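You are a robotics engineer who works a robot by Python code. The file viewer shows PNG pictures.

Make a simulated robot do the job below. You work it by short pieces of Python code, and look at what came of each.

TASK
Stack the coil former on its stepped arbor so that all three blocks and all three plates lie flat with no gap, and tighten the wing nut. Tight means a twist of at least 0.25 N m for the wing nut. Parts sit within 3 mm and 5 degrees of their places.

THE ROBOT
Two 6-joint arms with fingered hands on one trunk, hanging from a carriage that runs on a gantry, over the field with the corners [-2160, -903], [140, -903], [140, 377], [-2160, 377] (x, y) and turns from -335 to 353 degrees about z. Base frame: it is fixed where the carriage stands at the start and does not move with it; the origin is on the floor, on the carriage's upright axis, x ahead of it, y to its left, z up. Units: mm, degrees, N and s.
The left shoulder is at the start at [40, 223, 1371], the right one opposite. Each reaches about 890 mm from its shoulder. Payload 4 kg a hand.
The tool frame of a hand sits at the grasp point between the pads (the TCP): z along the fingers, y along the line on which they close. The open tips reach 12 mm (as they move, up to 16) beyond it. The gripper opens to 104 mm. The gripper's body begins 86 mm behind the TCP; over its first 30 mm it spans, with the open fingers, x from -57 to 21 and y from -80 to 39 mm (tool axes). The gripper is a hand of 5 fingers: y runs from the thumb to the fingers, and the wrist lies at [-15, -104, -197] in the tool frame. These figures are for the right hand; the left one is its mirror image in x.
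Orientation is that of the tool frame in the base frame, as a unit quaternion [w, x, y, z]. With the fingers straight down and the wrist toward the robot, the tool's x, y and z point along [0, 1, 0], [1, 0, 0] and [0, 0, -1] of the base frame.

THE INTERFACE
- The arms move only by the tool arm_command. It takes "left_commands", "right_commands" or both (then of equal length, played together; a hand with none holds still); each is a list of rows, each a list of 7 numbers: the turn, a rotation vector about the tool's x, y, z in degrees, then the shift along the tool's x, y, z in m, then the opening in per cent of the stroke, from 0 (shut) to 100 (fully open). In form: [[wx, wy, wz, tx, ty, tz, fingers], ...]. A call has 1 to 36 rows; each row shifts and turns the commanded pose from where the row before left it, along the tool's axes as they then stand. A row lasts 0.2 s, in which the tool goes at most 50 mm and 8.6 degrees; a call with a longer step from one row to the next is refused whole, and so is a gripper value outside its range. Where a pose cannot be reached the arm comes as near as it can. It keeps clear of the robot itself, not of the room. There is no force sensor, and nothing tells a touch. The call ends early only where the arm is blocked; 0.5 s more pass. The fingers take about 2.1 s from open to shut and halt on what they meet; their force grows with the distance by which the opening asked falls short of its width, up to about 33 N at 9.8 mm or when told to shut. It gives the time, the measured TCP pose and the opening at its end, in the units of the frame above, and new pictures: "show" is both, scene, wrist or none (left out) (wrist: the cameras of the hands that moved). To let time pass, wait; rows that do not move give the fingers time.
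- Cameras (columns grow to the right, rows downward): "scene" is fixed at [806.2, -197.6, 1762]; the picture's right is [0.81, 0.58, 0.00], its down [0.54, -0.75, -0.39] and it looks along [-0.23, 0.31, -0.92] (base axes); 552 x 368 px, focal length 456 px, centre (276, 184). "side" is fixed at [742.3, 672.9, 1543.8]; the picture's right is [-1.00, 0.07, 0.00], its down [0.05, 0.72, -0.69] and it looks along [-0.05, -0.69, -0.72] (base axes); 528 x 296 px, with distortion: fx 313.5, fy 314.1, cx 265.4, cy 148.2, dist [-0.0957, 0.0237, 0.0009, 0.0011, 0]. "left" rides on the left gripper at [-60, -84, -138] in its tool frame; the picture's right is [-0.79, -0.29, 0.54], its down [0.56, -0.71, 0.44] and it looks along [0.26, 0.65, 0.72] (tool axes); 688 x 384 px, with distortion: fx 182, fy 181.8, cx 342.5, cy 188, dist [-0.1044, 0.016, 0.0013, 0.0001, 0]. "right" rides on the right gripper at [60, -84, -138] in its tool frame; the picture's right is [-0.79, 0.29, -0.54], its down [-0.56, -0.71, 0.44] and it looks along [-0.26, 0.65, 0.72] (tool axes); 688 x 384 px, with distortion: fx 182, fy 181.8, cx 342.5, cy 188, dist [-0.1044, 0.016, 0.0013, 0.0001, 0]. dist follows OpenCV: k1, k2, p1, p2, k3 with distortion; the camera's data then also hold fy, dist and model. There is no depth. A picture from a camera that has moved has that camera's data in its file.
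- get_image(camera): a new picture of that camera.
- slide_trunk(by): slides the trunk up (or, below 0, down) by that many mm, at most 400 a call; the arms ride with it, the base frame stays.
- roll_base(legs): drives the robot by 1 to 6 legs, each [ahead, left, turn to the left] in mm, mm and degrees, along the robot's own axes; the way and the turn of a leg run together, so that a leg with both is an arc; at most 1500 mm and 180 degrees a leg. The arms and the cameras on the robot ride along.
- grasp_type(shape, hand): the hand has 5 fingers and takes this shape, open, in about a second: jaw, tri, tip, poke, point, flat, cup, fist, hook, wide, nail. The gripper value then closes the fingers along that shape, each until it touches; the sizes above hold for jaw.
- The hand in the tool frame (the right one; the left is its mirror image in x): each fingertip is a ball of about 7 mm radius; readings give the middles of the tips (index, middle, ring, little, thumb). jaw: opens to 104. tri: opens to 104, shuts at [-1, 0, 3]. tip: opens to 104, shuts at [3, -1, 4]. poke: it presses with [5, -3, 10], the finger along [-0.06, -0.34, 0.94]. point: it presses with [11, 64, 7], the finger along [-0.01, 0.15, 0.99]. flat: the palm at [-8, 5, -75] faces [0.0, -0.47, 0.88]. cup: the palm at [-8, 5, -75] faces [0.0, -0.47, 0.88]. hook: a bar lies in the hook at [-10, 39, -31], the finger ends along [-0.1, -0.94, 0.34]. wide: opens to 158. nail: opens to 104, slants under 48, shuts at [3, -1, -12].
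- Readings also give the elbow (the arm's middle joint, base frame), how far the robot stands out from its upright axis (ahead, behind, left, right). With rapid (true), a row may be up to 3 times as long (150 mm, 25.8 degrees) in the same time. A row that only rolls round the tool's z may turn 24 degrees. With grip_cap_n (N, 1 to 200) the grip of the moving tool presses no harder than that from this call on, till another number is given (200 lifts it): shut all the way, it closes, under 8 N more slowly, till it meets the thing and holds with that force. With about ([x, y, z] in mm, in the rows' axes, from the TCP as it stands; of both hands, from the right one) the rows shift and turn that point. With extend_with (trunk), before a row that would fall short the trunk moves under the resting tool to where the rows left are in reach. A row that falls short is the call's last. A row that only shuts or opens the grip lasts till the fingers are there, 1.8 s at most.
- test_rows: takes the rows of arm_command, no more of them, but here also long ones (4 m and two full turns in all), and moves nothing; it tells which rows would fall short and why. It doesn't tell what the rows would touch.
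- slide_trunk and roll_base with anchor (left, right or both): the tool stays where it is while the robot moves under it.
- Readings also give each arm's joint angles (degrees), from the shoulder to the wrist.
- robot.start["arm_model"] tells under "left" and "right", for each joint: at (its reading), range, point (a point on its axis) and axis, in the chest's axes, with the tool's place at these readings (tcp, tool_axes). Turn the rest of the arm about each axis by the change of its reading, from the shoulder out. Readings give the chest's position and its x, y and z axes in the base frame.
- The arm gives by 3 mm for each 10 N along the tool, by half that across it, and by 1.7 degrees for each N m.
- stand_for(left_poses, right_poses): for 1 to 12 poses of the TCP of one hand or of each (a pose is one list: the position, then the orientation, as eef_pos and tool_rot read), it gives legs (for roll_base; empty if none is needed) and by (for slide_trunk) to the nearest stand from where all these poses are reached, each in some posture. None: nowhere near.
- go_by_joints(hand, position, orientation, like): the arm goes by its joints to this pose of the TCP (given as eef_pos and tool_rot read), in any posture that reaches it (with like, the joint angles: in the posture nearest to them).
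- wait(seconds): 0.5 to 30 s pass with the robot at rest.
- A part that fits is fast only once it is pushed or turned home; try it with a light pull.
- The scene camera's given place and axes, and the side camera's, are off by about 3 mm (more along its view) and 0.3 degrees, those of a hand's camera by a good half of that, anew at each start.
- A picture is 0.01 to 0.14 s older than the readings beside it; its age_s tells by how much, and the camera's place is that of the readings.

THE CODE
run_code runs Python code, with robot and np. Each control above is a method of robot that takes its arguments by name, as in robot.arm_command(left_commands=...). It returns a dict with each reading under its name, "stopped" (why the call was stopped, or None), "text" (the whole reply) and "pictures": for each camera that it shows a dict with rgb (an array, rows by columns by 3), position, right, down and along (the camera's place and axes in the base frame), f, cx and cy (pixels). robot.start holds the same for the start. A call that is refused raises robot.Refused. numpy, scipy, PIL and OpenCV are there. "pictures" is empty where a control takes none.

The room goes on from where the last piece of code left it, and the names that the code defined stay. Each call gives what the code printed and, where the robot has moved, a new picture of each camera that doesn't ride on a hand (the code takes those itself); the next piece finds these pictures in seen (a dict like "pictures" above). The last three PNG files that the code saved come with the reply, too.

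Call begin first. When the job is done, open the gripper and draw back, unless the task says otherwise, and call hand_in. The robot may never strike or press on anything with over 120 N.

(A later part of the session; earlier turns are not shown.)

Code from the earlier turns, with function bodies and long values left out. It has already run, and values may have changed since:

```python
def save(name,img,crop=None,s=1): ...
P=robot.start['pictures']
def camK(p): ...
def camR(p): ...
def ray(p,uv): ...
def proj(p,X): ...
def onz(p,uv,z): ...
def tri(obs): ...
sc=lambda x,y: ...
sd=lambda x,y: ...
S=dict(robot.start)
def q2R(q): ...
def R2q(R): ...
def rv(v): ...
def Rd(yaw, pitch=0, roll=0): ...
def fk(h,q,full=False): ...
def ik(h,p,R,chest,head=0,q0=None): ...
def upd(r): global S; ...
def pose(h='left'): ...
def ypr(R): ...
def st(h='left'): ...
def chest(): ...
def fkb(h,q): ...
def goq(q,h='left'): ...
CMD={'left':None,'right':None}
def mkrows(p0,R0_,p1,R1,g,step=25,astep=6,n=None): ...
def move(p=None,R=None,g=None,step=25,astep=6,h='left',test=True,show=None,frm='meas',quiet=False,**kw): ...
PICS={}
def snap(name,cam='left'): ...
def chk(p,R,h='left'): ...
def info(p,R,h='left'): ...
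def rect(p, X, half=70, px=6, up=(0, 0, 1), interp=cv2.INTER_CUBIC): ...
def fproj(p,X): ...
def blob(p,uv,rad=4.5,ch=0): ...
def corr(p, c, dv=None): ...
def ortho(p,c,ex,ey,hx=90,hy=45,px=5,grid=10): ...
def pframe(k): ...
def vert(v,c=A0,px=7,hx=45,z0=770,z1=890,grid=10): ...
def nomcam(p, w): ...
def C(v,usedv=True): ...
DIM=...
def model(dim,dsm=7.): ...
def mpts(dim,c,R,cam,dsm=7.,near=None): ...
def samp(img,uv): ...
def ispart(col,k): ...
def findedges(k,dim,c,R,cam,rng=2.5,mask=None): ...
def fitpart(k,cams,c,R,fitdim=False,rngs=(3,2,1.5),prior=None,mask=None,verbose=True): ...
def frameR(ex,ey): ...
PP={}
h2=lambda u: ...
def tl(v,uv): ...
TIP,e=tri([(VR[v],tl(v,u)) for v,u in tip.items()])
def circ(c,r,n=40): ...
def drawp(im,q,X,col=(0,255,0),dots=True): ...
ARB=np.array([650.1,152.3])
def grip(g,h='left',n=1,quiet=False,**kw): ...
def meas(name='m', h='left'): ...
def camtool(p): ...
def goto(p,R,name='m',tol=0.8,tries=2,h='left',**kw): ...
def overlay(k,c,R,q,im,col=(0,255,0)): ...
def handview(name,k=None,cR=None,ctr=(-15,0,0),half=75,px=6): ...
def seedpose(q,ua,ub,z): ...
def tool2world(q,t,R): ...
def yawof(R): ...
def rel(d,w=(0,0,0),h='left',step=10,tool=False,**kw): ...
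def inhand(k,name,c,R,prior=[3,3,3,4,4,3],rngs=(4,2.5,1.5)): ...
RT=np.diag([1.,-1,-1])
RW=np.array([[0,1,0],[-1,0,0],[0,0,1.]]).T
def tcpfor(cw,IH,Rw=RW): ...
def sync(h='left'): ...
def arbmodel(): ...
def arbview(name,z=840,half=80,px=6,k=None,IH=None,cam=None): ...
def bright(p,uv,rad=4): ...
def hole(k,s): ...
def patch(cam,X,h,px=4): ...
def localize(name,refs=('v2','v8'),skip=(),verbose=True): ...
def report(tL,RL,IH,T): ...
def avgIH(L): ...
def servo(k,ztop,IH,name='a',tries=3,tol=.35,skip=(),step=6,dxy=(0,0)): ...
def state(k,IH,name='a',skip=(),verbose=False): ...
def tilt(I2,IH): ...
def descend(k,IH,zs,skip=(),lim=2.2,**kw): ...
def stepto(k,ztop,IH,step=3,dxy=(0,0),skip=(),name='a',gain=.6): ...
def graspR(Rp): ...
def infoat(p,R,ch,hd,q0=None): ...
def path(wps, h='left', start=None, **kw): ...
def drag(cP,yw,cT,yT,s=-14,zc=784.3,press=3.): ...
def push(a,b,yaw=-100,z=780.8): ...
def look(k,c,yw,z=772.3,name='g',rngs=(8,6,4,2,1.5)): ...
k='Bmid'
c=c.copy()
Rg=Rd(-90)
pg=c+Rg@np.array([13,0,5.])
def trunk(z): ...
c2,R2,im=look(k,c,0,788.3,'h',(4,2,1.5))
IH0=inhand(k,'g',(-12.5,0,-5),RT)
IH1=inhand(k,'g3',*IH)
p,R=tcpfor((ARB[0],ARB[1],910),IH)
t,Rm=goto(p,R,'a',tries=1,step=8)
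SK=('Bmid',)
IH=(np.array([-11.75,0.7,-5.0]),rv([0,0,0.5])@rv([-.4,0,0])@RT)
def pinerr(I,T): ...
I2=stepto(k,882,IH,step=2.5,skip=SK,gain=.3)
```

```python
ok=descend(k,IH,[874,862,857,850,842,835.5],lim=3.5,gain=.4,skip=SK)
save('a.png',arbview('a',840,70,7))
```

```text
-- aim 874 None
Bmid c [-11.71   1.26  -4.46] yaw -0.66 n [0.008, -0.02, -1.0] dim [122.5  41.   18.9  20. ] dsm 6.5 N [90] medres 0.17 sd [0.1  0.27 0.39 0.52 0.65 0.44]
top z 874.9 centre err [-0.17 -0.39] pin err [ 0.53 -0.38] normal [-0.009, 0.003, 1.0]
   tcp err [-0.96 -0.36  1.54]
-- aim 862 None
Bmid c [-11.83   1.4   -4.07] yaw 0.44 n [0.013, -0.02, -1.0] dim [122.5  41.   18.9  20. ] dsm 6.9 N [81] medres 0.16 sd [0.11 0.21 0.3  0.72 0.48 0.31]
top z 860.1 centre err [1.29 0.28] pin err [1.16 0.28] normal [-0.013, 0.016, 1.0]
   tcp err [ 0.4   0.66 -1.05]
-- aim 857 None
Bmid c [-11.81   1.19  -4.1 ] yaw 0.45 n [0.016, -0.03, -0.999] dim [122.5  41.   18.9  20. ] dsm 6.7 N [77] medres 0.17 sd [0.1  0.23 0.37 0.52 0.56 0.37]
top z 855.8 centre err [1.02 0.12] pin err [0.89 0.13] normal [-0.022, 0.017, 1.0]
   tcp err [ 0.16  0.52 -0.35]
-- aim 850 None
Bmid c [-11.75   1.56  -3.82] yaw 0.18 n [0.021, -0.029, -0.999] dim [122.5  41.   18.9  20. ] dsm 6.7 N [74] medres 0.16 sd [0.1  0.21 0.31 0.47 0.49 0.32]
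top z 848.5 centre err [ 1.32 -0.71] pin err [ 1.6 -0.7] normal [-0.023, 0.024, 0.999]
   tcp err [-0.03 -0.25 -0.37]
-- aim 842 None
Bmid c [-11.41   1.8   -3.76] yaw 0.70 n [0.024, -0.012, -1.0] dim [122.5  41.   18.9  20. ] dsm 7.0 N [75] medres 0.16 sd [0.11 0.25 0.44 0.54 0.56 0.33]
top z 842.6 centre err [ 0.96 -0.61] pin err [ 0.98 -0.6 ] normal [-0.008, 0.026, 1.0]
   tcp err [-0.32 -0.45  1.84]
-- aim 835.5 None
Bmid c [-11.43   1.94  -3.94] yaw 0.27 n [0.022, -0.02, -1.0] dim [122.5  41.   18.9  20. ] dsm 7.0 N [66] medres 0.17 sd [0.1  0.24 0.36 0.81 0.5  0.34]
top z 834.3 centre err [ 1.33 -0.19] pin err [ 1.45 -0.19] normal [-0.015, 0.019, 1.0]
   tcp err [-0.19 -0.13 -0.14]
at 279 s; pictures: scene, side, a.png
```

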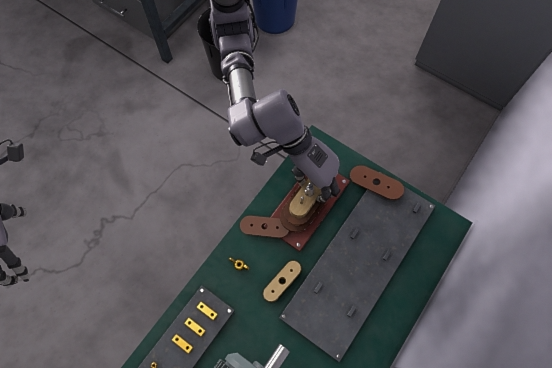

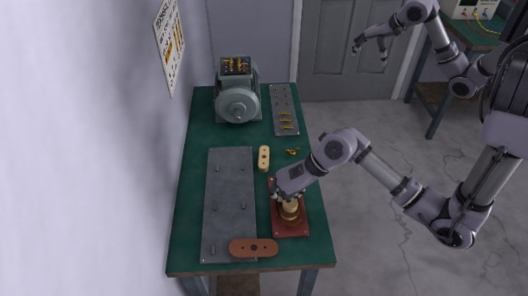

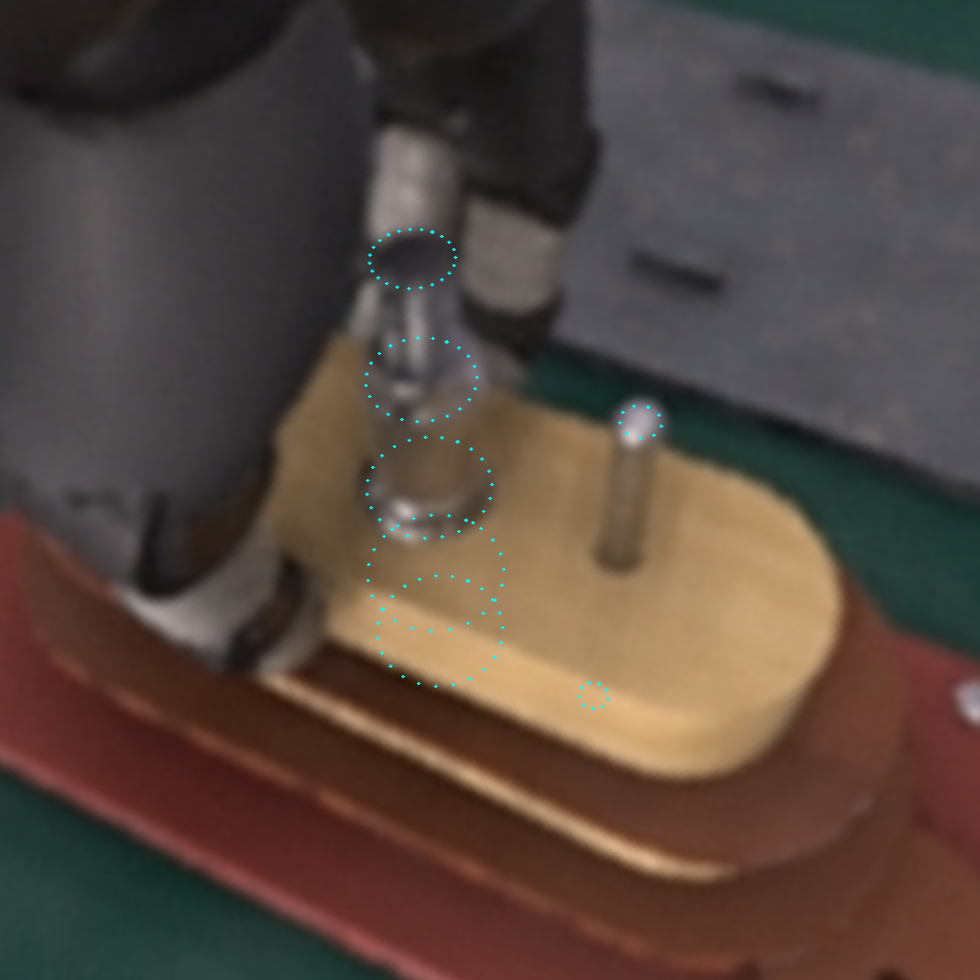

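```python
grip(60)
sync();rel((0,0,78),step=20)
meas('c1');localize('c1',skip=SK)
fitpart(k,[C('c1')],(ARB[0],ARB[1],835),RW,prior=[1,1,3,3,3,3])
k='Pmid';c,Rp=PP[k];Rg=Rp@RT@rv([-1,0,0]);pg=c+16*Rp[:,0]+1.3*Rp[:,2]
info(pg,Rg);info(pg+[0,0,60],Rg);info((760,230,915),Rd(-60))
print(robot.test_rows(left_commands=mkrows(*CMD['left'],np.array([760,230,915.]),Rd(-60),64,n=1)+mkrows(np.array([760,230,915.]),Rd(-60),pg+[0,0,60],Rg,64,n=1)+mkrows(pg+[0,0,60],Rg,pg,Rg,64,n=1))['text'])
```

```text
60 open 62.3 [[-9.2, 37.8, 3.3], [10.6, 39.3, 3.8], [26.2, -7.6, -56.0], [42.1, -10.4, -62.3], [-0.5, -39.5, 2.8]] [647.8, 164.7, 829.6] None
t 282.6 left [650.  163.1 906.9] yaw,zx,zy [ 0.49 -0.32 -0.  ] open 62.4 q [-4.0, 1.0, 0.0, 127.4, -24.3, -95.5, 37.1] stop None
loc [ 0.03  0.01 -0.01  0.07  0.48 -0.19] ['scr1', 'scr3', 'Psm_a', 'Psm_b', 'Bsm_a', 'Bsm_b', 'Bsm_c'] rms 0.11
Bmid c [648.94 152.84 837.87] yaw 90.90 n [-0.079, -0.004, 0.997] dim [122.5  41.   18.9  20. ] dsm 5.5 N [102] medres 0.16 sd [0.29 0.13 0.52 0.6  0.55 0.2 ]
q [-79.36 118.66   0.    96.66  92.58  30.22 -20.09] 0.0 -13.4 elbow [ 647.56  418.68 1283.53] wrist [742.14 396.46 976.06] cam [680.53 371.77 904.26]
q [-42.59  91.69   0.   104.56 111.09 -11.3  -56.52] 0.0 23.4 elbow [ 578.78  546.13 1269.79] wrist [ 742.17  396.49 1036.04] cam [680.53 371.77 964.26]
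q [-30.92  83.6    0.   115.9   54.87 -31.38  23.87] 11.4 28.1 elbow [ 561.15  560.8  1234.39] wrist [ 727.31  315.41 1110.  ] cam [ 666.04  272.75 1053.  ]
left hand would fall short: row 1, 2 (row 1: the arm can't take that pose from this posture; short by 30.0 mm and 14.0 degrees; another posture of the arm reaches the last pose; with extend_with the robot looks for a place from which the rows are in reach)
left fingertips at the last pose, as now bent (base frame): [[764.0, 250.0, 776.0], [782.0, 250.0, 780.0], [785.0, 297.0, 841.0], [799.0, 301.0, 850.0], [769.0, 328.0, 778.0]]
at 283 s; pictures: scene, side
```

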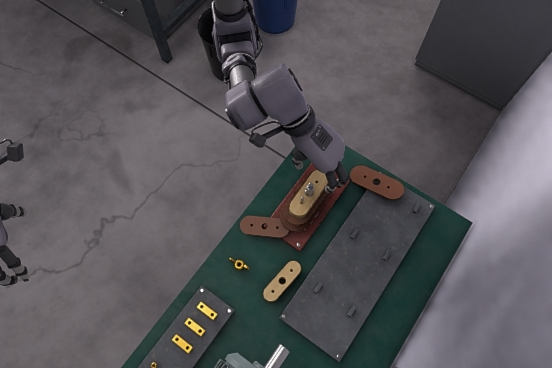

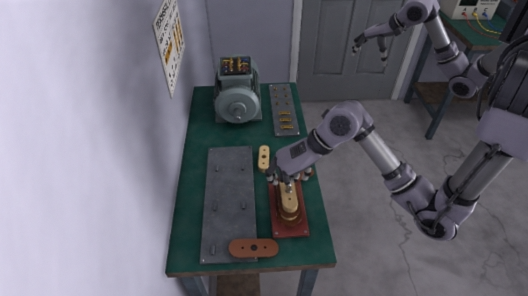

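```python
for h_,x_,y,z in [(-45,132,290,1280),(-45,132,330,1280),(-45,100,300,1280),(-35,132,260,1280),(-30,132,230,1280),(-35,132,290,1280)]:
    cc=[x_,y,z];print(h_,x_,y,z)
    print('   pg ',infoat(pg,Rg,cc,h_,[10,40,0,90,60,-65,-40]))
    print('   pg+',infoat(pg+[0,0,120],Rg,cc,h_,[10,40,0,90,60,-65,-40]))
    print('   arb',infoat((650,170,905),Rd(0),cc,h_,[-5,3,0,125,-22,-93,38]))
    print('   arb',infoat((650,170,838),Rd(0),cc,h_,[-5,3,0,125,-22,-93,38]))
```

```text
-45 132 290 1280
   pg  q [ -6.  42.   0.  97.  61. -54. -47.] e 0 m 47 elbow [ 483.  581. 1023.] wrist [742. 396. 976.]
   pg+ q [-13.  65.   0. 113.  68. -49. -28.] e 0 m 31 elbow [ 535.  641. 1129.] wrist [ 742.  396. 1096.]
   arb q [  6. -15.   0. 115. -39. -89.  32.] e 0 m 8 elbow [302. 312. 952.] wrist [ 546.  185. 1102.]
   arb q [  1. -13.   0. 107. -37. -79.  40.] e 0 m 10 elbow [290. 341. 945.] wrist [ 546.  185. 1035.]
-45 132 330 1280
   pg  q [ -0.  35.   0.  96.  54. -59. -47.] e 0 m 48 elbow [477. 577. 997.] wrist [742. 396. 976.]
   pg+ q [ -1.  50.   0. 112.  60. -64. -30.] e 0 m 32 elbow [ 521.  627. 1056.] wrist [ 742.  396. 1096.]
   arb q [ 10. -19.   0. 109. -43. -87.  33.] e 0 m 4 elbow [299. 319. 965.] wrist [ 546.  185. 1102.]
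   arb q [  5. -17.   0. 101. -41. -78.  41.] e 0 m 6 elbow [291. 347. 954.] wrist [ 546.  185. 1035.]
-45 100 300 1280
   pg  q [  1.  40.   0.  90.  61. -57. -52.] e 0 m 54 elbow [ 468.  559. 1017.] wrist [742. 396. 976.]
   pg+ q [ -2.  56.   0. 106.  68. -59. -35.] e 0 m 38 elbow [ 505.  614. 1087.] wrist [ 742.  396. 1096.]
   arb q [ 10. -10.   0. 110. -35. -90.  35.] e 0 m 13 elbow [308. 323. 952.] wrist [ 546.  185. 1102.]
   arb q [  6.  -9.   0. 102. -34. -80.  41.] e 0 m 14 elbow [294. 348. 944.] wrist [ 546.  185. 1035.]
-35 132 260 1280
   pg  q [  7.  29.   0.  91.  55. -67. -59.] e 0 m 48 elbow [445. 519. 987.] wrist [742. 396. 976.]
   pg+ q [  8.  40.   0. 107.  60. -76. -43.] e 0 m 37 elbow [ 475.  561. 1023.] wrist [ 742.  396. 1096.]
   arb q [  8. -24.   0. 111. -42. -83.  23.] e 0 m -1 elbow [273. 264. 972.] wrist [ 546.  185. 1102.]
   arb q [  3. -21.   0. 104. -40. -73.  30.] e 0 m 2 elbow [262. 293. 960.] wrist [ 546.  185. 1035.]
-30 132 230 1280
   pg  q [ 12.  26.   0.  87.  54. -71. -65.] e 0 m 44 elbow [434. 487. 983.] wrist [742. 396. 976.]
   pg+ q [ 14.  34.   0. 103.  59. -81. -49.] e 0 m 34 elbow [ 459.  523. 1011.] wrist [ 742.  396. 1096.]
   arb q [  8. -26.   0. 111. -41. -81.  18.] e 0 m -3 elbow [264. 237. 977.] wrist [ 546.  185. 1102.]
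   arb q [  3. -22.   0. 104. -39. -72.  25.] e 0 m 1 elbow [252. 266. 964.] wrist [ 546.  185. 1035.]
-35 132 290 1280
   pg  q [ 10.  25.   0.  89.  50. -69. -59.] e 0 m 46 elbow [445. 518. 978.] wrist [742. 396. 976.]
   pg+ q [ 12.  33.   0. 106.  54. -80. -44.] e 0 m 35 elbow [ 475.  549. 1004.] wrist [ 742.  396. 1096.]
   arb q [ 10. -27.   0. 106. -45. -81.  25.] e 0 m -4 elbow [271. 274. 983.] wrist [ 546.  185. 1102.]
   arb q [  6. -24.   0.  99. -43. -72.  32.] e 0 m -1 elbow [264. 302. 969.] wrist [ 546.  185. 1035.]
at 283 s; pictures: none, as the robot has not moved
```

```python
print(onz(P['scene'],(417,63),0),onz(P['scene'],(500,110),0))
rel((0,0,12))
r=upd(robot.roll_base(legs=[[-90,47,0]]));print(S['robot x, y, heading'],S['chest position'],S['stopped'])
sync();info(pg,Rg)
move((750,270,915),Rd(-60),frm='cmd',g=64)
move(pg+[0,0,90],Rg,frm='cmd');meas('h0')
t,Rm=goto(pg+Rp[:,2]*30,Rg,'h',tries=1)
c2,R2,_,_=fitpart(k,[C('h0'),C('h')],c,Rp,prior=[3,3,2,2,2,2]);print(c2-c,'in tool',Rm.T@(c2-t),(Rm.T@R2)[:,2])
save('a.png',handview('h',k,(Rm.T@(c2-t),Rm.T@R2),(-15,0,25),85,5)[0])
fitpart('Bmid',[C('c1'),C('h0'),C('h')],(ARB[0],ARB[1],835),RW,prior=[1,1,3,3,3,3])
save('b.png',arbview('h',820,85,5))
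```

```text
[ 552.33 1291.01    0.  ] [ 980.96 1282.3     0.  ]
t 283.8 left [650.7 163.9 918.3] yaw,zx,zy [ 0.49 -0.32 -0.  ] open 62.4 q [-2.7, 1.0, 0.0, 128.6, -24.5, -97.8, 36.0] stop None
[97.5, 294.3, -45.2] [98.7, 292.5, 1282.7] None
q [  0.63  40.81   0.    89.14  62.85 -56.34 -53.25] 0.0 54.9 elbow [ 467.24  557.16 1022.6 ] wrist [742.17 396.48 976.04] cam [680.53 371.77 904.26]
t 288.4 left [749.  270.3 915.5] yaw,zx,zy [-59.87  -0.05  -0.25] open 65.9 q [-2.7, 52.4, 0.0, 111.9, 52.0, -63.4, 2.8] stop None
t 289.9 left [767.4 290.6 869.4] yaw,zx,zy [-87.36  10.93  -0.77] open 65.9 q [-3.1, 52.7, 0.0, 102.4, 66.9, -57.2, -39.6] stop None
goto [763.42 288.85 811.18] err [-1.58  0.12  0.07] [-0.01  0.04  0.37] q [-1.4, 44.4, 0.0, 94.7, 63.8, -56.9, -48.4] None
Pmid c [752.83 288.65 778.13] yaw 2.31 n [-0.155, -0.031, 0.987] dim [133.1  51.5  17.8   4. ] dsm 5.5 N [132, 117] medres 0.29 sd [0.12 0.14 0.31 0.43 0.29 0.2 ]
[-0.73  0.4   0.69] in tool [-18.13  -1.07  30.11] [ 0.03  0.05 -1.  ]
Bmid c [649.71 153.14 836.91] yaw 90.61 n [-0.04, 0.001, 0.999] dim [122.5  41.   18.9  20. ] dsm 5.8 N [101, 81, 72] medres 0.24 sd [0.08 0.1  0.08 0.42 0.13 0.09]
at 293 s; pictures: scene, side, a.png, b.png
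```

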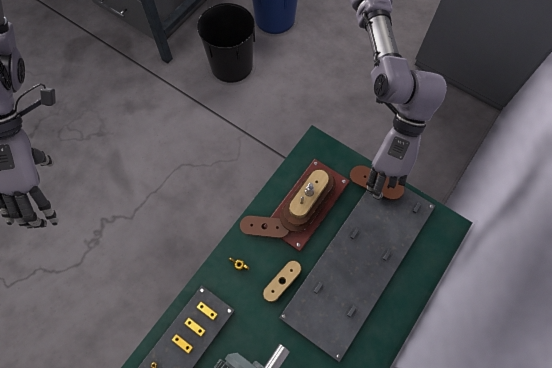

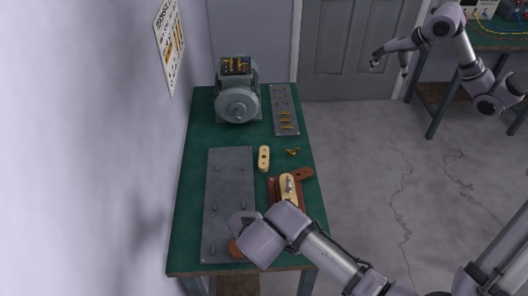

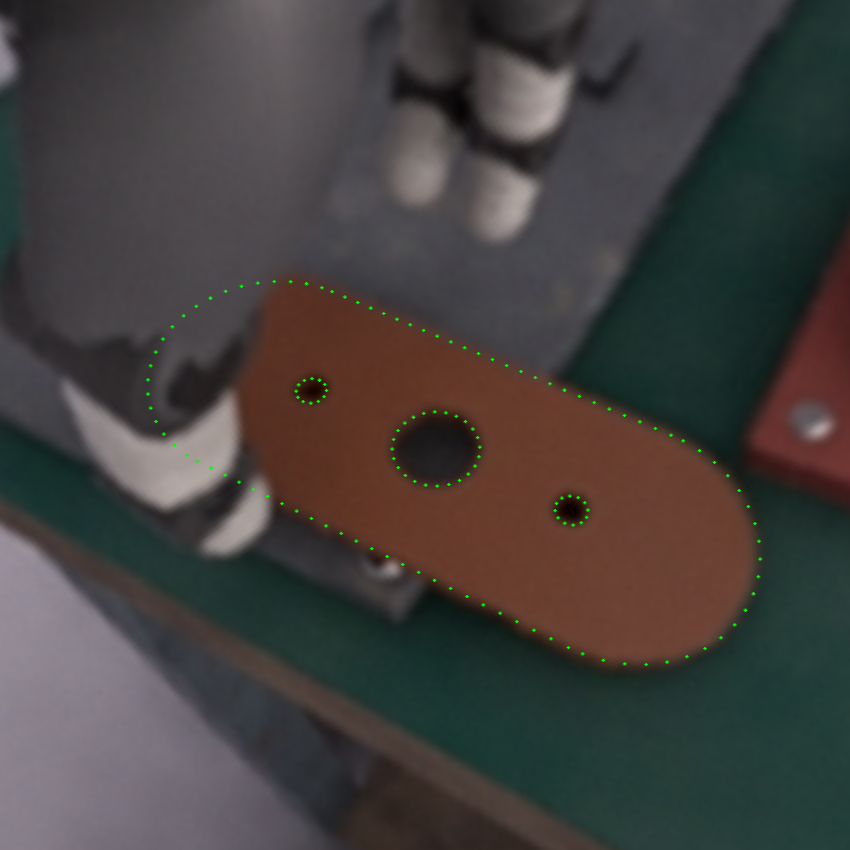

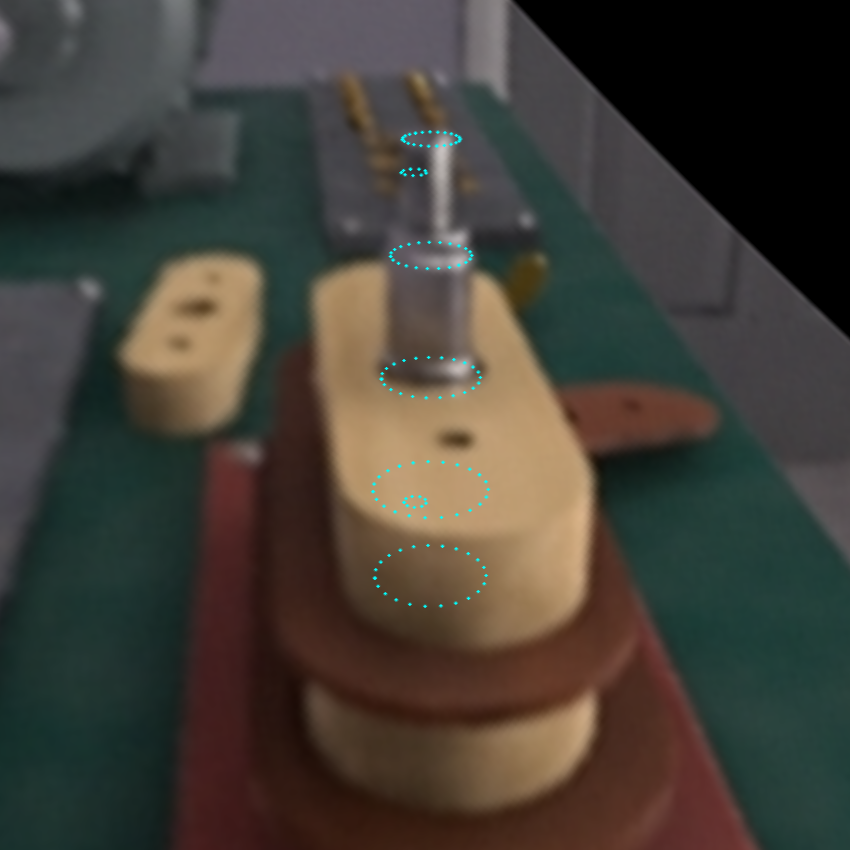

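```python
def stackview(name,levels,half=45,px=10,ctr=None):
    cam=C(name);im,q=rect(cam,ctr,half,px);im=im.copy()
    for kk,z in levels:
        M=model(DIM[kk]);M=M[M[:,6]==0]
        for dz,col in((0,(0,255,0)),(-DIM[kk][3],(255,255,0))):
            X=M[:,:3]@RW.T+[ARB[0],ARB[1],z+dz];N=M[:,3:6]@RW.T;vis=((cam['position']-X)*N).sum(1)>0
            drawp(im,q,X if dz==0 and kk==levels[-1][0] else X[vis],col)
    drawp(im,q,circ(TIP,4.5,16),(0,255,255))
    return im
localize('h',refs=('v6','v7'),skip=SK)
save('a.png',stackview('h',[('Bbig',811),('Pbig',815),('Bmid',835)],60,9,(650,190,825)))
```

```text
loc [ 0.01  0.01 -0.01 -0.11  0.58  0.33] ['scr1', 'scr2', 'Psm_a', 'Bsm_a', 'Bsm_b', 'Bsm_c', 't1'] rms 0.32
at 293 s; pictures: a.png
```

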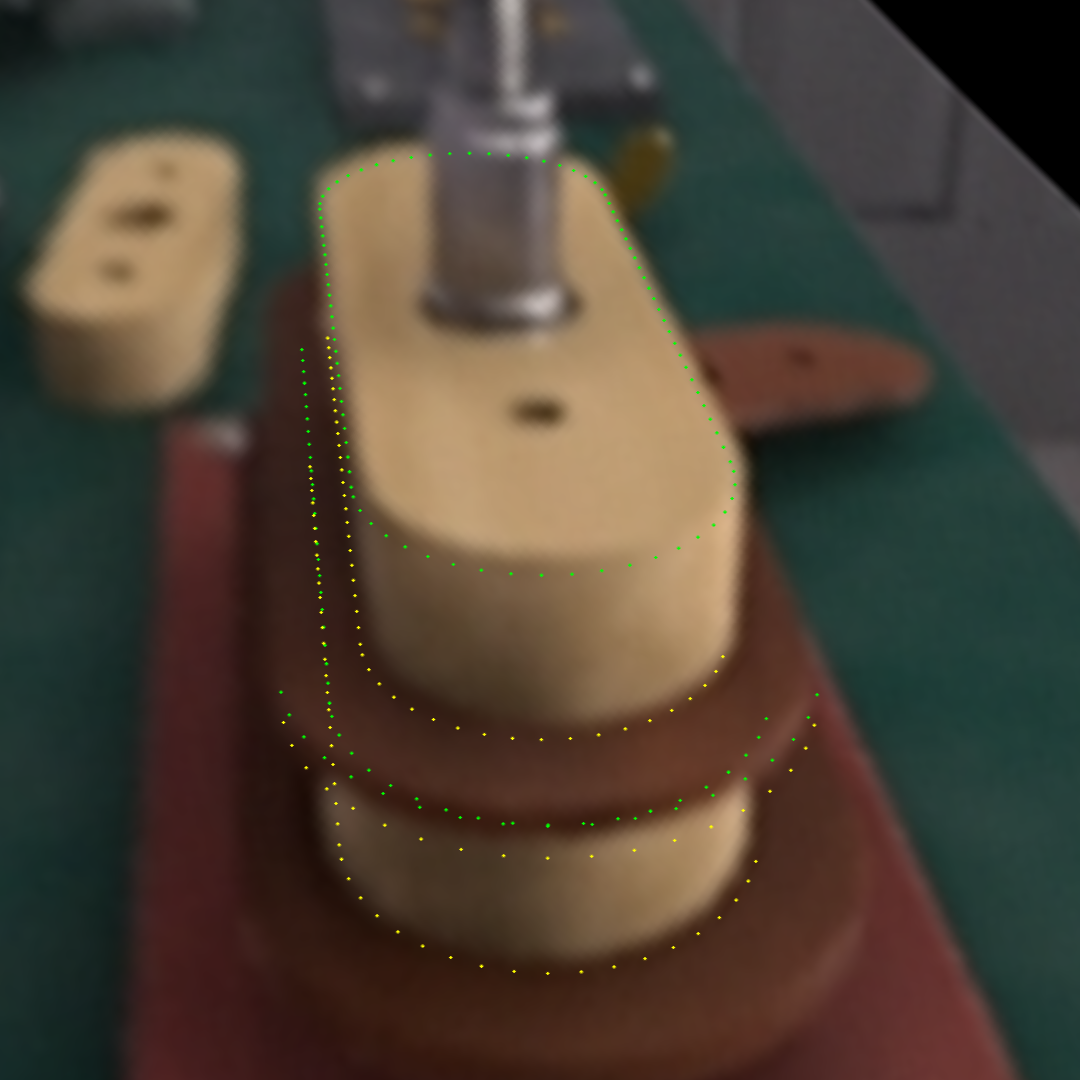

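```python
def relfit(k,name,c,Rp,t,Rm):
    cc,RR,_,_=fitpart(k,[camtool(PICS[name])],Rm.T@(c-t),Rm.T@Rp,prior=[3,3,3,.15,.15,2],rngs=(3,2,1.5));return cc,RR
ct,Rt=relfit(k,'h',c,Rp,t,Rm)
CMD['left']=(t,Rm);rel((0,0,20),tool=True,step=7)
t,Rm=meas('h2');ct,Rt=relfit(k,'h2',c,Rp,t,Rm);print(Rm.T@(c-t),S['left_fingertips'])
save('a.png',handview('h2',k,(ct,Rt),(-15,0,10),85,5)[0])
```

```text
Pmid c [-17.8    0.16  31.71] yaw -0.19 n [0.013, 0.009, -1.0] dim [133.1  51.5  17.8   4. ] dsm 5.6 N [116] medres 0.19 sd [0.09 0.18 0.37 0.44 0.5  0.31]
t 294.0 left [768.8 289.5 792. ] yaw,zx,zy [-87.8   10.92  -0.69] open 65.9 q [0.1, 42.0, 0.0, 90.8, 63.4, -56.7, -52.0] stop None
Pmid c [-17.65   0.79  11.35] yaw -0.61 n [0.001, 0.016, -1.0] dim [133.1  51.5  17.8   4. ] dsm 5.5 N [113] medres 0.17 sd [0.08 0.15 0.25 0.23 0.16 0.16]
[-16.66   0.46  11.37] [[-8.5, 40.2, 4.3], [9.8, 39.8, 3.6], [26.2, -7.6, -56.0], [42.1, -10.4, -62.3], [-0.5, -41.1, 3.1]]
at 294 s; pictures: scene, side, a.png
```

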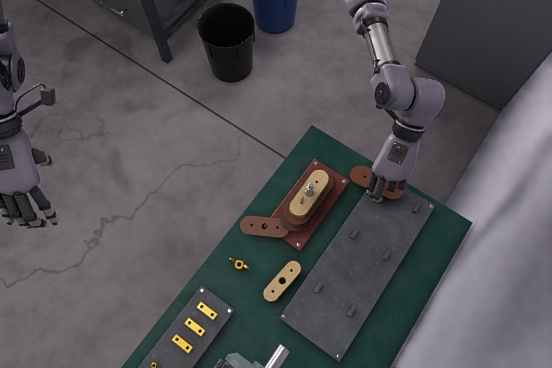

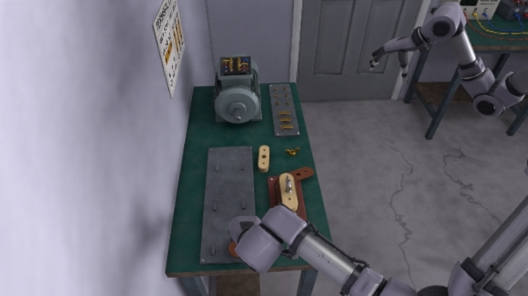

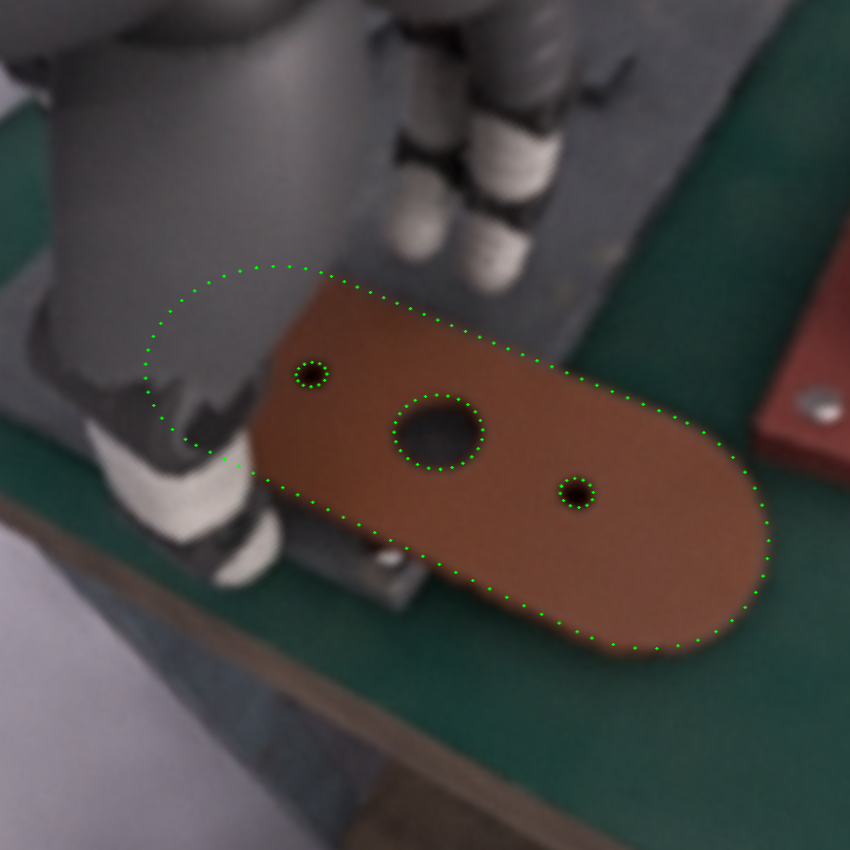

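```python
CMD['left']=(t,Rm);rel((0,0.8,10.2),tool=True,step=4)
t,Rm=meas('h2');ct,Rt=relfit(k,'h2',c,Rp,t,Rm);print(S['left_fingertips'])
if abs(ct[2]-1.1)>.9:
    CMD['left']=(t,Rm);rel((0,0,(ct[2]-1.1)*.8),tool=True);t,Rm=meas('h2');ct,Rt=relfit(k,'h2',c,Rp,t,Rm)
grip(39,grip_cap_n=12)
t,Rm=meas('g');IH0=inhand(k,'g',ct,Rt,prior=[3,3,1,2,2,3]);print(S['left_opening'],S['left_fingertips'])
save('a.png',handview('g',k,IH0,(-15,0,0),75,5.5)[0])
```

```text
t 295.5 left [770.  288.4 782. ] yaw,zx,zy [-87.69  10.69  -0.69] open 65.9 q [0.8, 40.7, 0.0, 88.9, 63.1, -56.5, -53.8] stop None
Pmid c [-16.68   0.49   1.79] yaw -0.53 n [0.001, 0.017, -1.0] dim [133.1  51.5  17.8   4. ] dsm 6.0 N [104] medres 0.19 sd [0.08 0.18 0.27 0.23 0.16 0.18]
[[-8.5, 40.2, 4.3], [9.8, 39.8, 3.6], [26.2, -7.6, -56.0], [42.1, -10.4, -62.3], [-0.5, -41.1, 3.1]]
39 open 44.4 [[-8.3, 29.4, 4.3], [10.4, 29.2, 3.7], [27.1, -7.3, -63.0], [42.9, -9.6, -66.6], [0.8, -30.3, 2.4]] [770.1, 288.2, 782.4] None
Pmid c [-16.57   0.58   2.16] yaw 0.02 n [0.006, 0.006, -1.0] dim [133.1  51.5  17.8   4. ] dsm 5.8 N [93] medres 0.12 sd [0.08 0.17 0.28 0.36 0.41 0.31]
44.3 [[-8.3, 29.4, 4.3], [10.4, 29.2, 3.7], [26.2, -4.2, -65.0], [41.8, -8.5, -69.6], [0.8, -30.3, 2.4]]
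at 298 s; pictures: scene, side, a.png
```

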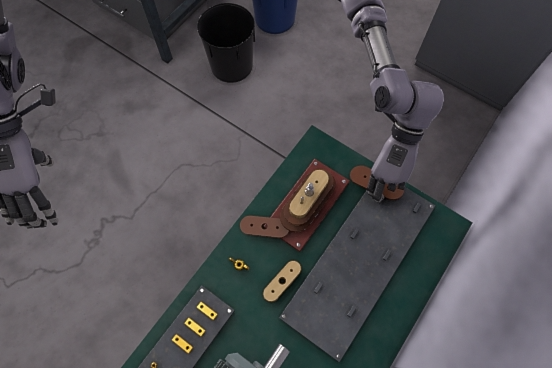

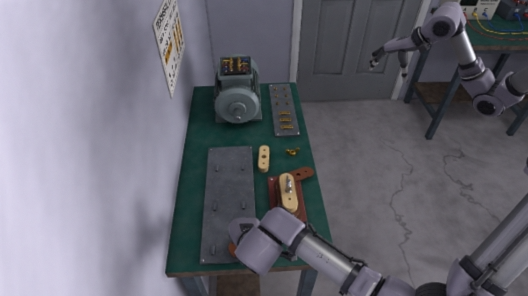

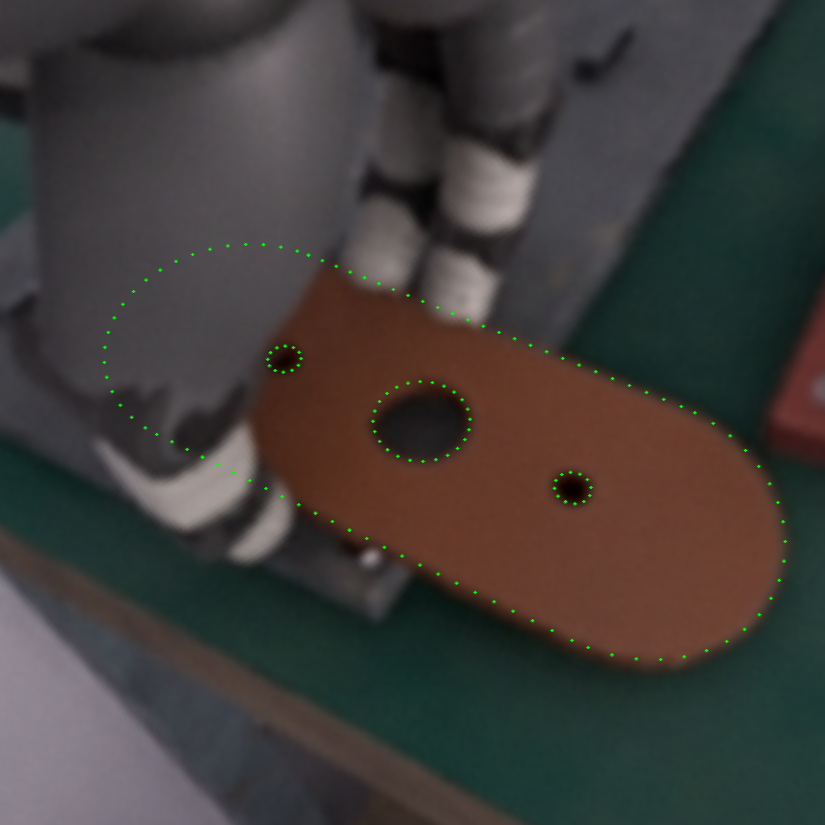

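```python
CMD['left']=(t,Rm);rel((0,0,12),step=4)
I2=IH0
for i in range(4):
    upd(robot.wait(seconds=0.5));t,Rm=meas('g');I2=inhand(k,'g',*I2);print(t+Rm@I2[0],S['left_opening'],S['left_fingertips'])
```

```text
t 299.0 left [769.1 288.7 793. ] yaw,zx,zy [-87.7   10.81  -0.8 ] open 44.3 q [0.3, 42.0, 0.0, 90.8, 63.4, -56.9, -51.9] stop None
Pmid c [-17.02   0.91   3.08] yaw -0.34 n [-0.025, 0.011, -1.0] dim [133.1  51.5  17.8   4. ] dsm 5.8 N [96] medres 0.13 sd [0.09 0.21 0.35 0.37 0.44 0.32]
[752.76 286.5  786.66] 44.4 [[-8.3, 29.4, 4.3], [10.4, 29.2, 3.7], [27.0, -4.0, -66.2], [42.6, -7.6, -70.7], [0.3, -30.8, 4.0]]
Pmid c [-16.82   0.86   2.94] yaw 0.11 n [-0.005, 0.012, -1.0] dim [133.1  51.5  17.8   4. ] dsm 5.8 N [98] medres 0.15 sd [0.08 0.18 0.29 0.36 0.46 0.32]
[752.83 286.56 786.77] 43.9 [[-8.3, 29.4, 4.3], [10.4, 29.2, 3.7], [27.0, -4.0, -66.2], [42.6, -7.6, -70.7], [0.3, -30.8, 4.0]]
Pmid c [-16.73   0.86   2.77] yaw 0.12 n [-0.008, 0.011, -1.0] dim [133.1  51.5  17.8   4. ] dsm 5.9 N [95] medres 0.17 sd [0.08 0.18 0.3  0.38 0.49 0.32]
[752.88 286.56 787.02] 43.9 [[-8.3, 29.4, 4.3], [10.4, 29.2, 3.7], [27.0, -4.0, -66.2], [42.6, -7.6, -70.7], [0.3, -30.8, 4.0]]
Pmid c [-16.75   0.78   2.67] yaw 0.14 n [-0.007, 0.013, -1.0] dim [133.1  51.5  17.8   4. ] dsm 5.9 N [96] medres 0.13 sd [0.08 0.18 0.3  0.37 0.42 0.31]
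[752.84 286.64 787.11] 43.9 [[-8.3, 29.4, 4.3], [10.4, 29.2, 3.7], [27.0, -4.0, -66.2], [42.6, -7.6, -70.7], [0.3, -30.8, 4.0]]
at 303 s; pictures: scene, side
```

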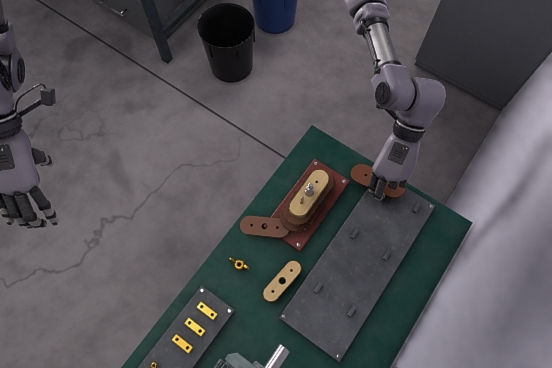

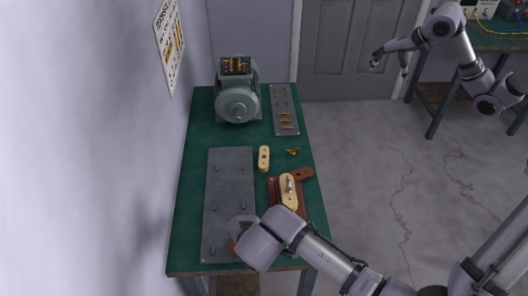

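```python
IH=I2;CMD['left']=(t,Rm)
rel((10,-20,35),step=10)
p1,R1=tcpfor((770,210,910),IH,rv([0,0,15]));info(p1,R1);move(p1,R1,frm='cmd',step=14,astep=4)
t,Rm=meas('g');IH1=inhand(k,'g',*IH);CMD['left']=(t,Rm)
p,R=tcpfor((ARB[0],ARB[1],910),IH1);info(p,R)
move(p,R,frm='cmd',step=14,astep=4)
p,R=tcpfor((ARB[0],ARB[1],893),IH1);t,Rm=goto(p,R,'a',tries=1,step=6)
I2=state(k,IH1,skip=SK,verbose=True);IH=avgIH([IH,IH1,I2])
save('a.png',arbview('a',860,80,6))
```

```text
t 304.5 left [781.3 268.4 828.1] yaw,zx,zy [-87.7   10.81  -0.8 ] open 43.9 q [4.6, 41.9, 0.0, 92.5, 61.5, -61.7, -48.5] stop None
q [ 17.3   38.57   0.    95.06  56.23 -77.12 -25.05] 0.0 37.9 elbow [ 513.46  496.47 1034.86] wrist [ 773.83  322.78 1108.28] cam [ 706.54  282.61 1049.81]
t 306.5 left [788.4 213.7 911.6] yaw,zx,zy [-74.71  -0.26  -0.61] open 44.0 q [17.9, 38.3, 0.0, 94.4, 56.0, -77.5, -25.3] stop None
Pmid c [-16.45   0.54   2.45] yaw 0.85 n [-0.006, 0.034, -0.999] dim [133.1  51.5  17.8   4. ] dsm 7.0 N [76] medres 0.11 sd [0.11 0.21 0.4  0.43 0.51 0.37]
q [  9.16 -10.09   0.   111.56 -36.01 -89.1   35.17] 0.0 12.9 elbow [301.33 319.82 953.12] wrist [ 537.97  183.31 1105.85] cam [ 561.47  108.31 1047.77]
t 311.2 left [650.2 168.7 913.4] yaw,zx,zy [ 0.99  1.95 -0.79] open 45.0 q [9.2, -9.9, 0.0, 111.7, -35.7, -89.3, 35.6] stop None
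goto [649.24 168.76 895.33] err [ 0.52  1.   -0.43] [0.08 0.33 0.36] q [7.5, -9.9, 0.0, 109.9, -35.8, -86.0, 36.7] None
loc [ 0.01 -0.01  0.02  0.36 -0.26  0.02] ['scr1', 'scr3', 'Psm_a', 'Psm_b', 'Bsm_a', 'Bsm_b', 'Bsm_c'] rms 0.14
Pmid c [-16.81   0.63   1.54] yaw -0.72 n [-0.01, 0.02, -1.0] dim [133.1  51.5  17.8   4. ] dsm 6.2 N [75] medres 0.10 sd [0.08 0.2  0.3  0.38 0.45 0.41]
top z 894.4 centre err [-0.1  -1.54] pin err [ 0.55 -1.53] normal [-0.02, -0.002, 1.0]
at 314 s; pictures: scene, side, a.png
```

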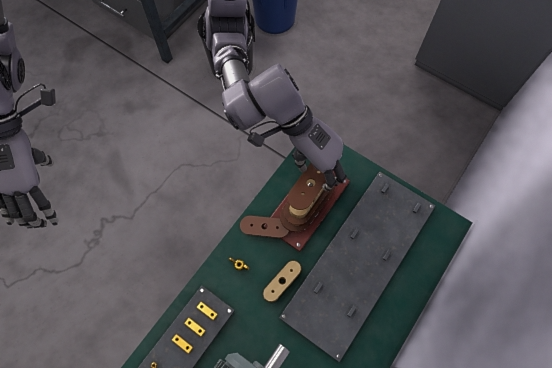

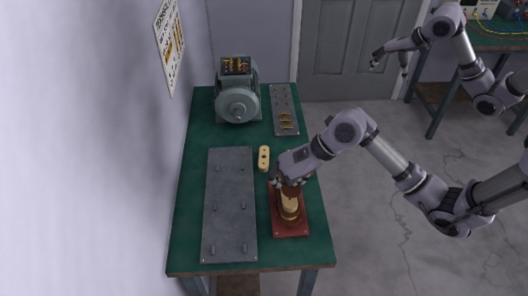

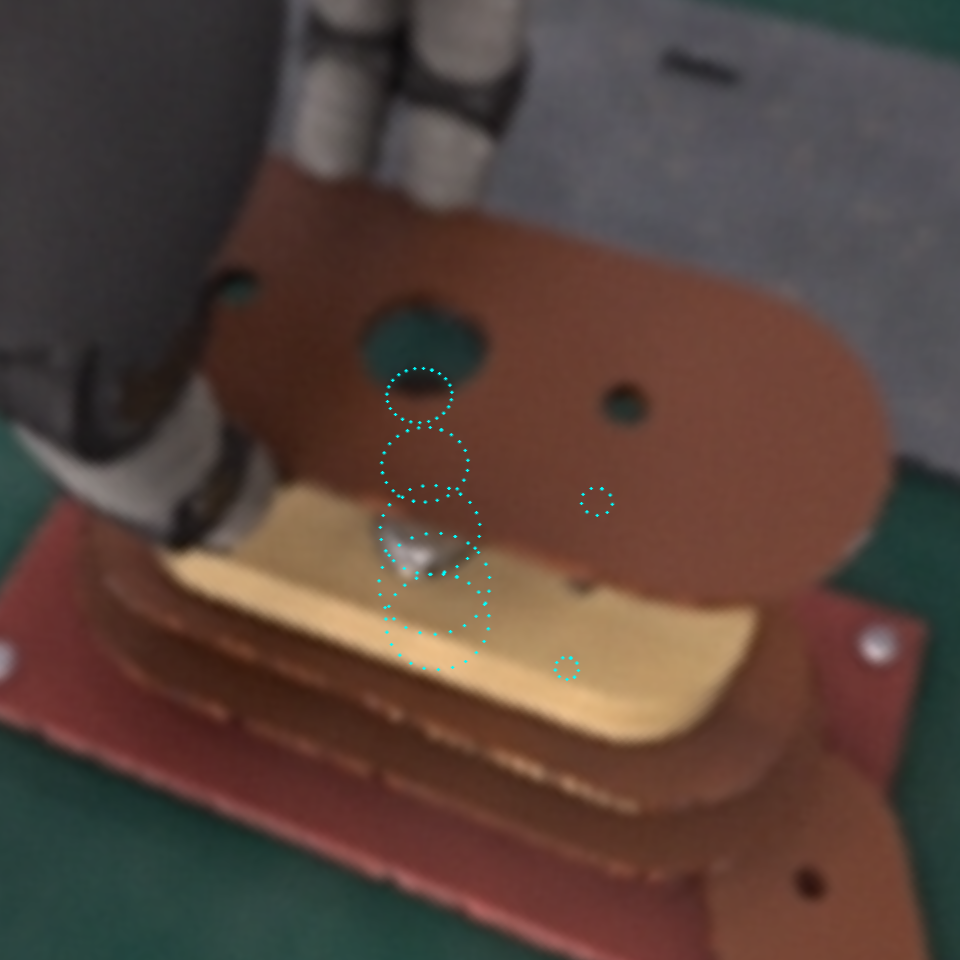

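```python
IH=avgIH([IH,I2])
I2=stepto(k,877,IH,step=4,skip=SK,gain=.6)
for i in range(4):
    e=(pinerr(IH,4)+pinerr(I2,4))/2;print('e',e)
    if np.abs(e).max()<.6 and i>0: break
    I2=stepto(k,874.5,IH,step=3,skip=SK,gain=.5)
I2=stepto(k,866.5,IH,step=2.5,skip=SK,gain=.3);print(tilt(I2,IH))
save('a.png',arbview('a',870,50,9))
```

```text
-- aim 877 None
Pmid c [-16.71   0.78   1.52] yaw -0.01 n [0.002, 0.016, -1.0] dim [133.1  51.5  17.8   4. ] dsm 6.0 N [70] medres 0.16 sd [0.11 0.2  0.3  0.5  0.51 0.43]
top z 877.0 centre err [ 0.67 -0.62] pin err [ 0.68 -0.61] normal [-0.01, 0.009, 1.0]
   tcp err [ 0.38 -0.61 -0.29]
e [ 0.69 -0.61]
-- aim 874.5 None
Pmid c [-16.67   0.64   1.52] yaw -0.05 n [-0.014, 0.02, -1.0] dim [133.1  51.5  17.8   4. ] dsm 6.1 N [70] medres 0.17 sd [0.09 0.24 0.35 0.44 0.48 0.38]
top z 874.6 centre err [-0.15  0.63] pin err [-0.1   0.63] normal [-0.005, -0.007, 1.0]
   tcp err [-0.26  0.52 -0.27]
e [-0.03  0.58]
-- aim 866.5 None
Pmid c [-16.53  -0.26   0.43] yaw -0.44 n [-0.022, 0.033, -0.999] dim [133.1  51.5  17.8   4. ] dsm 7.3 N [67] medres 0.16 sd [0.13 0.25 0.45 0.43 0.58 0.47]
top z 869.5 centre err [0.25 0.21] pin err [0.45 0.22] normal [0.007, -0.016, 1.0]
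   tcp err [ 1.13 -0.08  1.62]
1.0019114377305647
at 319 s; pictures: scene, side, a.png
```

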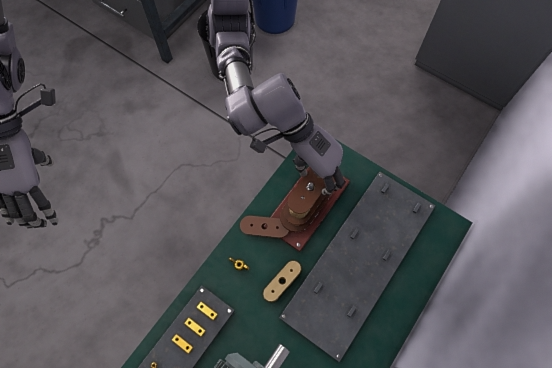

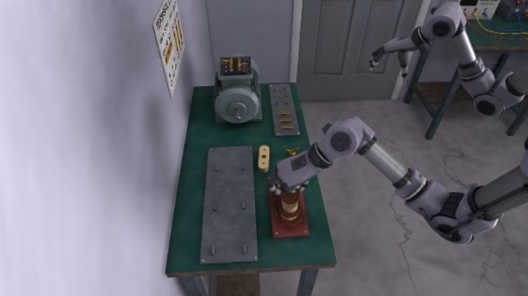

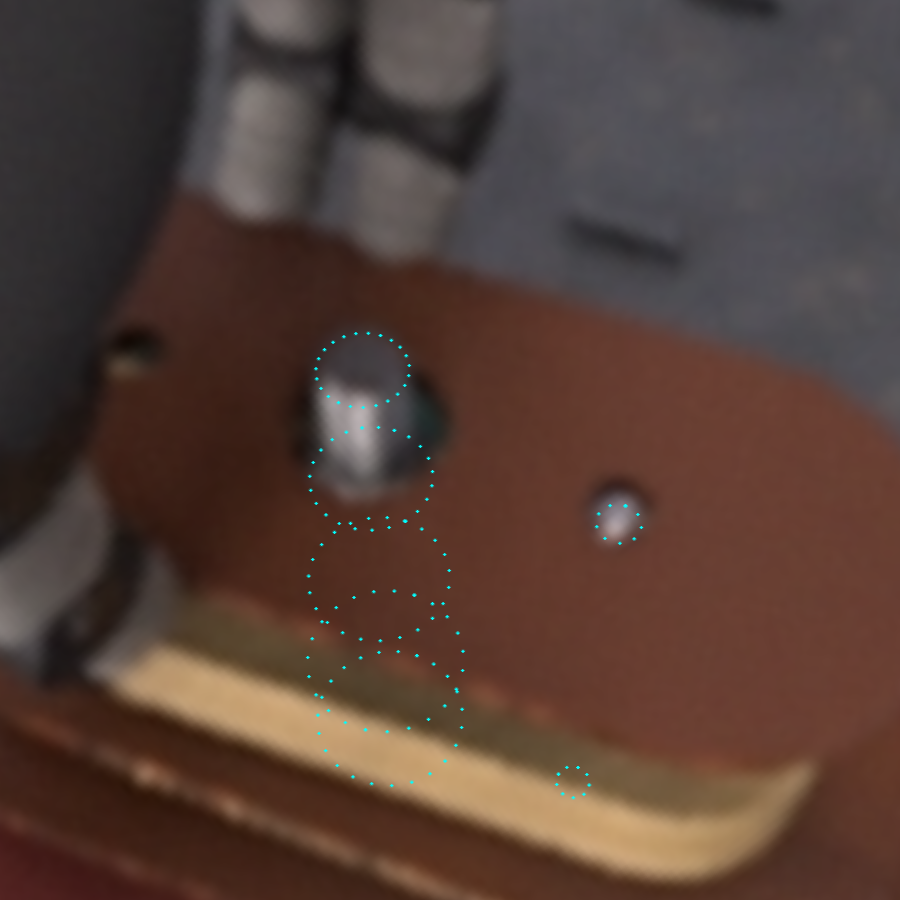

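```python
def descend(k,IH,zs,skip=(),lim=3.5,dz=3.2,**kw):
    for z in zs:
        I2=stepto(k,z,IH,skip=skip,**kw);tz=(CMD['left'][0]+CMD['left'][1]@I2[0])[2]
        if tilt(I2,IH)>lim or tz-z>dz or S['stopped']: print('HALT tilt',tilt(I2,IH),tz-z);return False
    return True
ok=descend(k,IH,[863,854,846,839],gain=.4,skip=SK,step=2.5)
save('a.png',arbview('a',850,65,7))
```

```text
-- aim 863 None
Pmid c [-16.69   0.91   2.27] yaw -0.34 n [-0.003, 0.021, -1.0] dim [133.1  51.5  17.8   4. ] dsm 7.7 N [59] medres 0.15 sd [0.14 0.24 0.43 0.43 0.56 0.43]
top z 862.7 centre err [-0.12 -0.4 ] pin err [ 0.04 -0.4 ] normal [0.002, 0.008, 1.0]
   tcp err [-0.46 -0.41  0.01]
-- aim 854 None
Pmid c [-16.64   0.67   1.52] yaw -0.73 n [0.028, 0.018, -0.999] dim [133.1  51.5  17.8   4. ] dsm 7.4 N [48] medres 0.17 sd [0.12 0.29 0.41 0.58 0.58 0.56]
top z 854.0 centre err [ 0.74 -0.51] pin err [ 1.07 -0.48] normal [-0.001, 0.039, 0.999]
   tcp err [ 0.64 -0.45 -0.45]
-- aim 846 None
Pmid c [-17.06  -0.43   0.1 ] yaw -0.56 n [-0.023, 0.005, -1.0] dim [133.1  51.5  17.8   4. ] dsm 5.3 N [42] medres 0.12 sd [0.12 0.29 0.48 0.65 0.59 0.62]
top z 847.9 centre err [-1.94 -0.03] pin err [-1.94 -0.03] normal [-0.015, -0.012, 1.0]
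   tcp err [-0.81  0.22  0.09]
-- aim 839 None
Pmid c [-16.35  -1.55  -1.71] yaw -0.23 n [-0.022, 0.053, -0.998] dim [133.1  51.5  17.8   4. ] dsm 7.3 N [39] medres 0.10 sd [0.18 0.32 0.47 0.65 0.64 0.61]
top z 843.6 centre err [-1.48  1.  ] pin err [-1.7   1.01] normal [0.034, -0.01, 0.999]
   tcp err [1.02 0.52 1.05]
HALT tilt 2.0015351738180005 4.6463044375110485
at 326 s; pictures: scene, side, a.png
```

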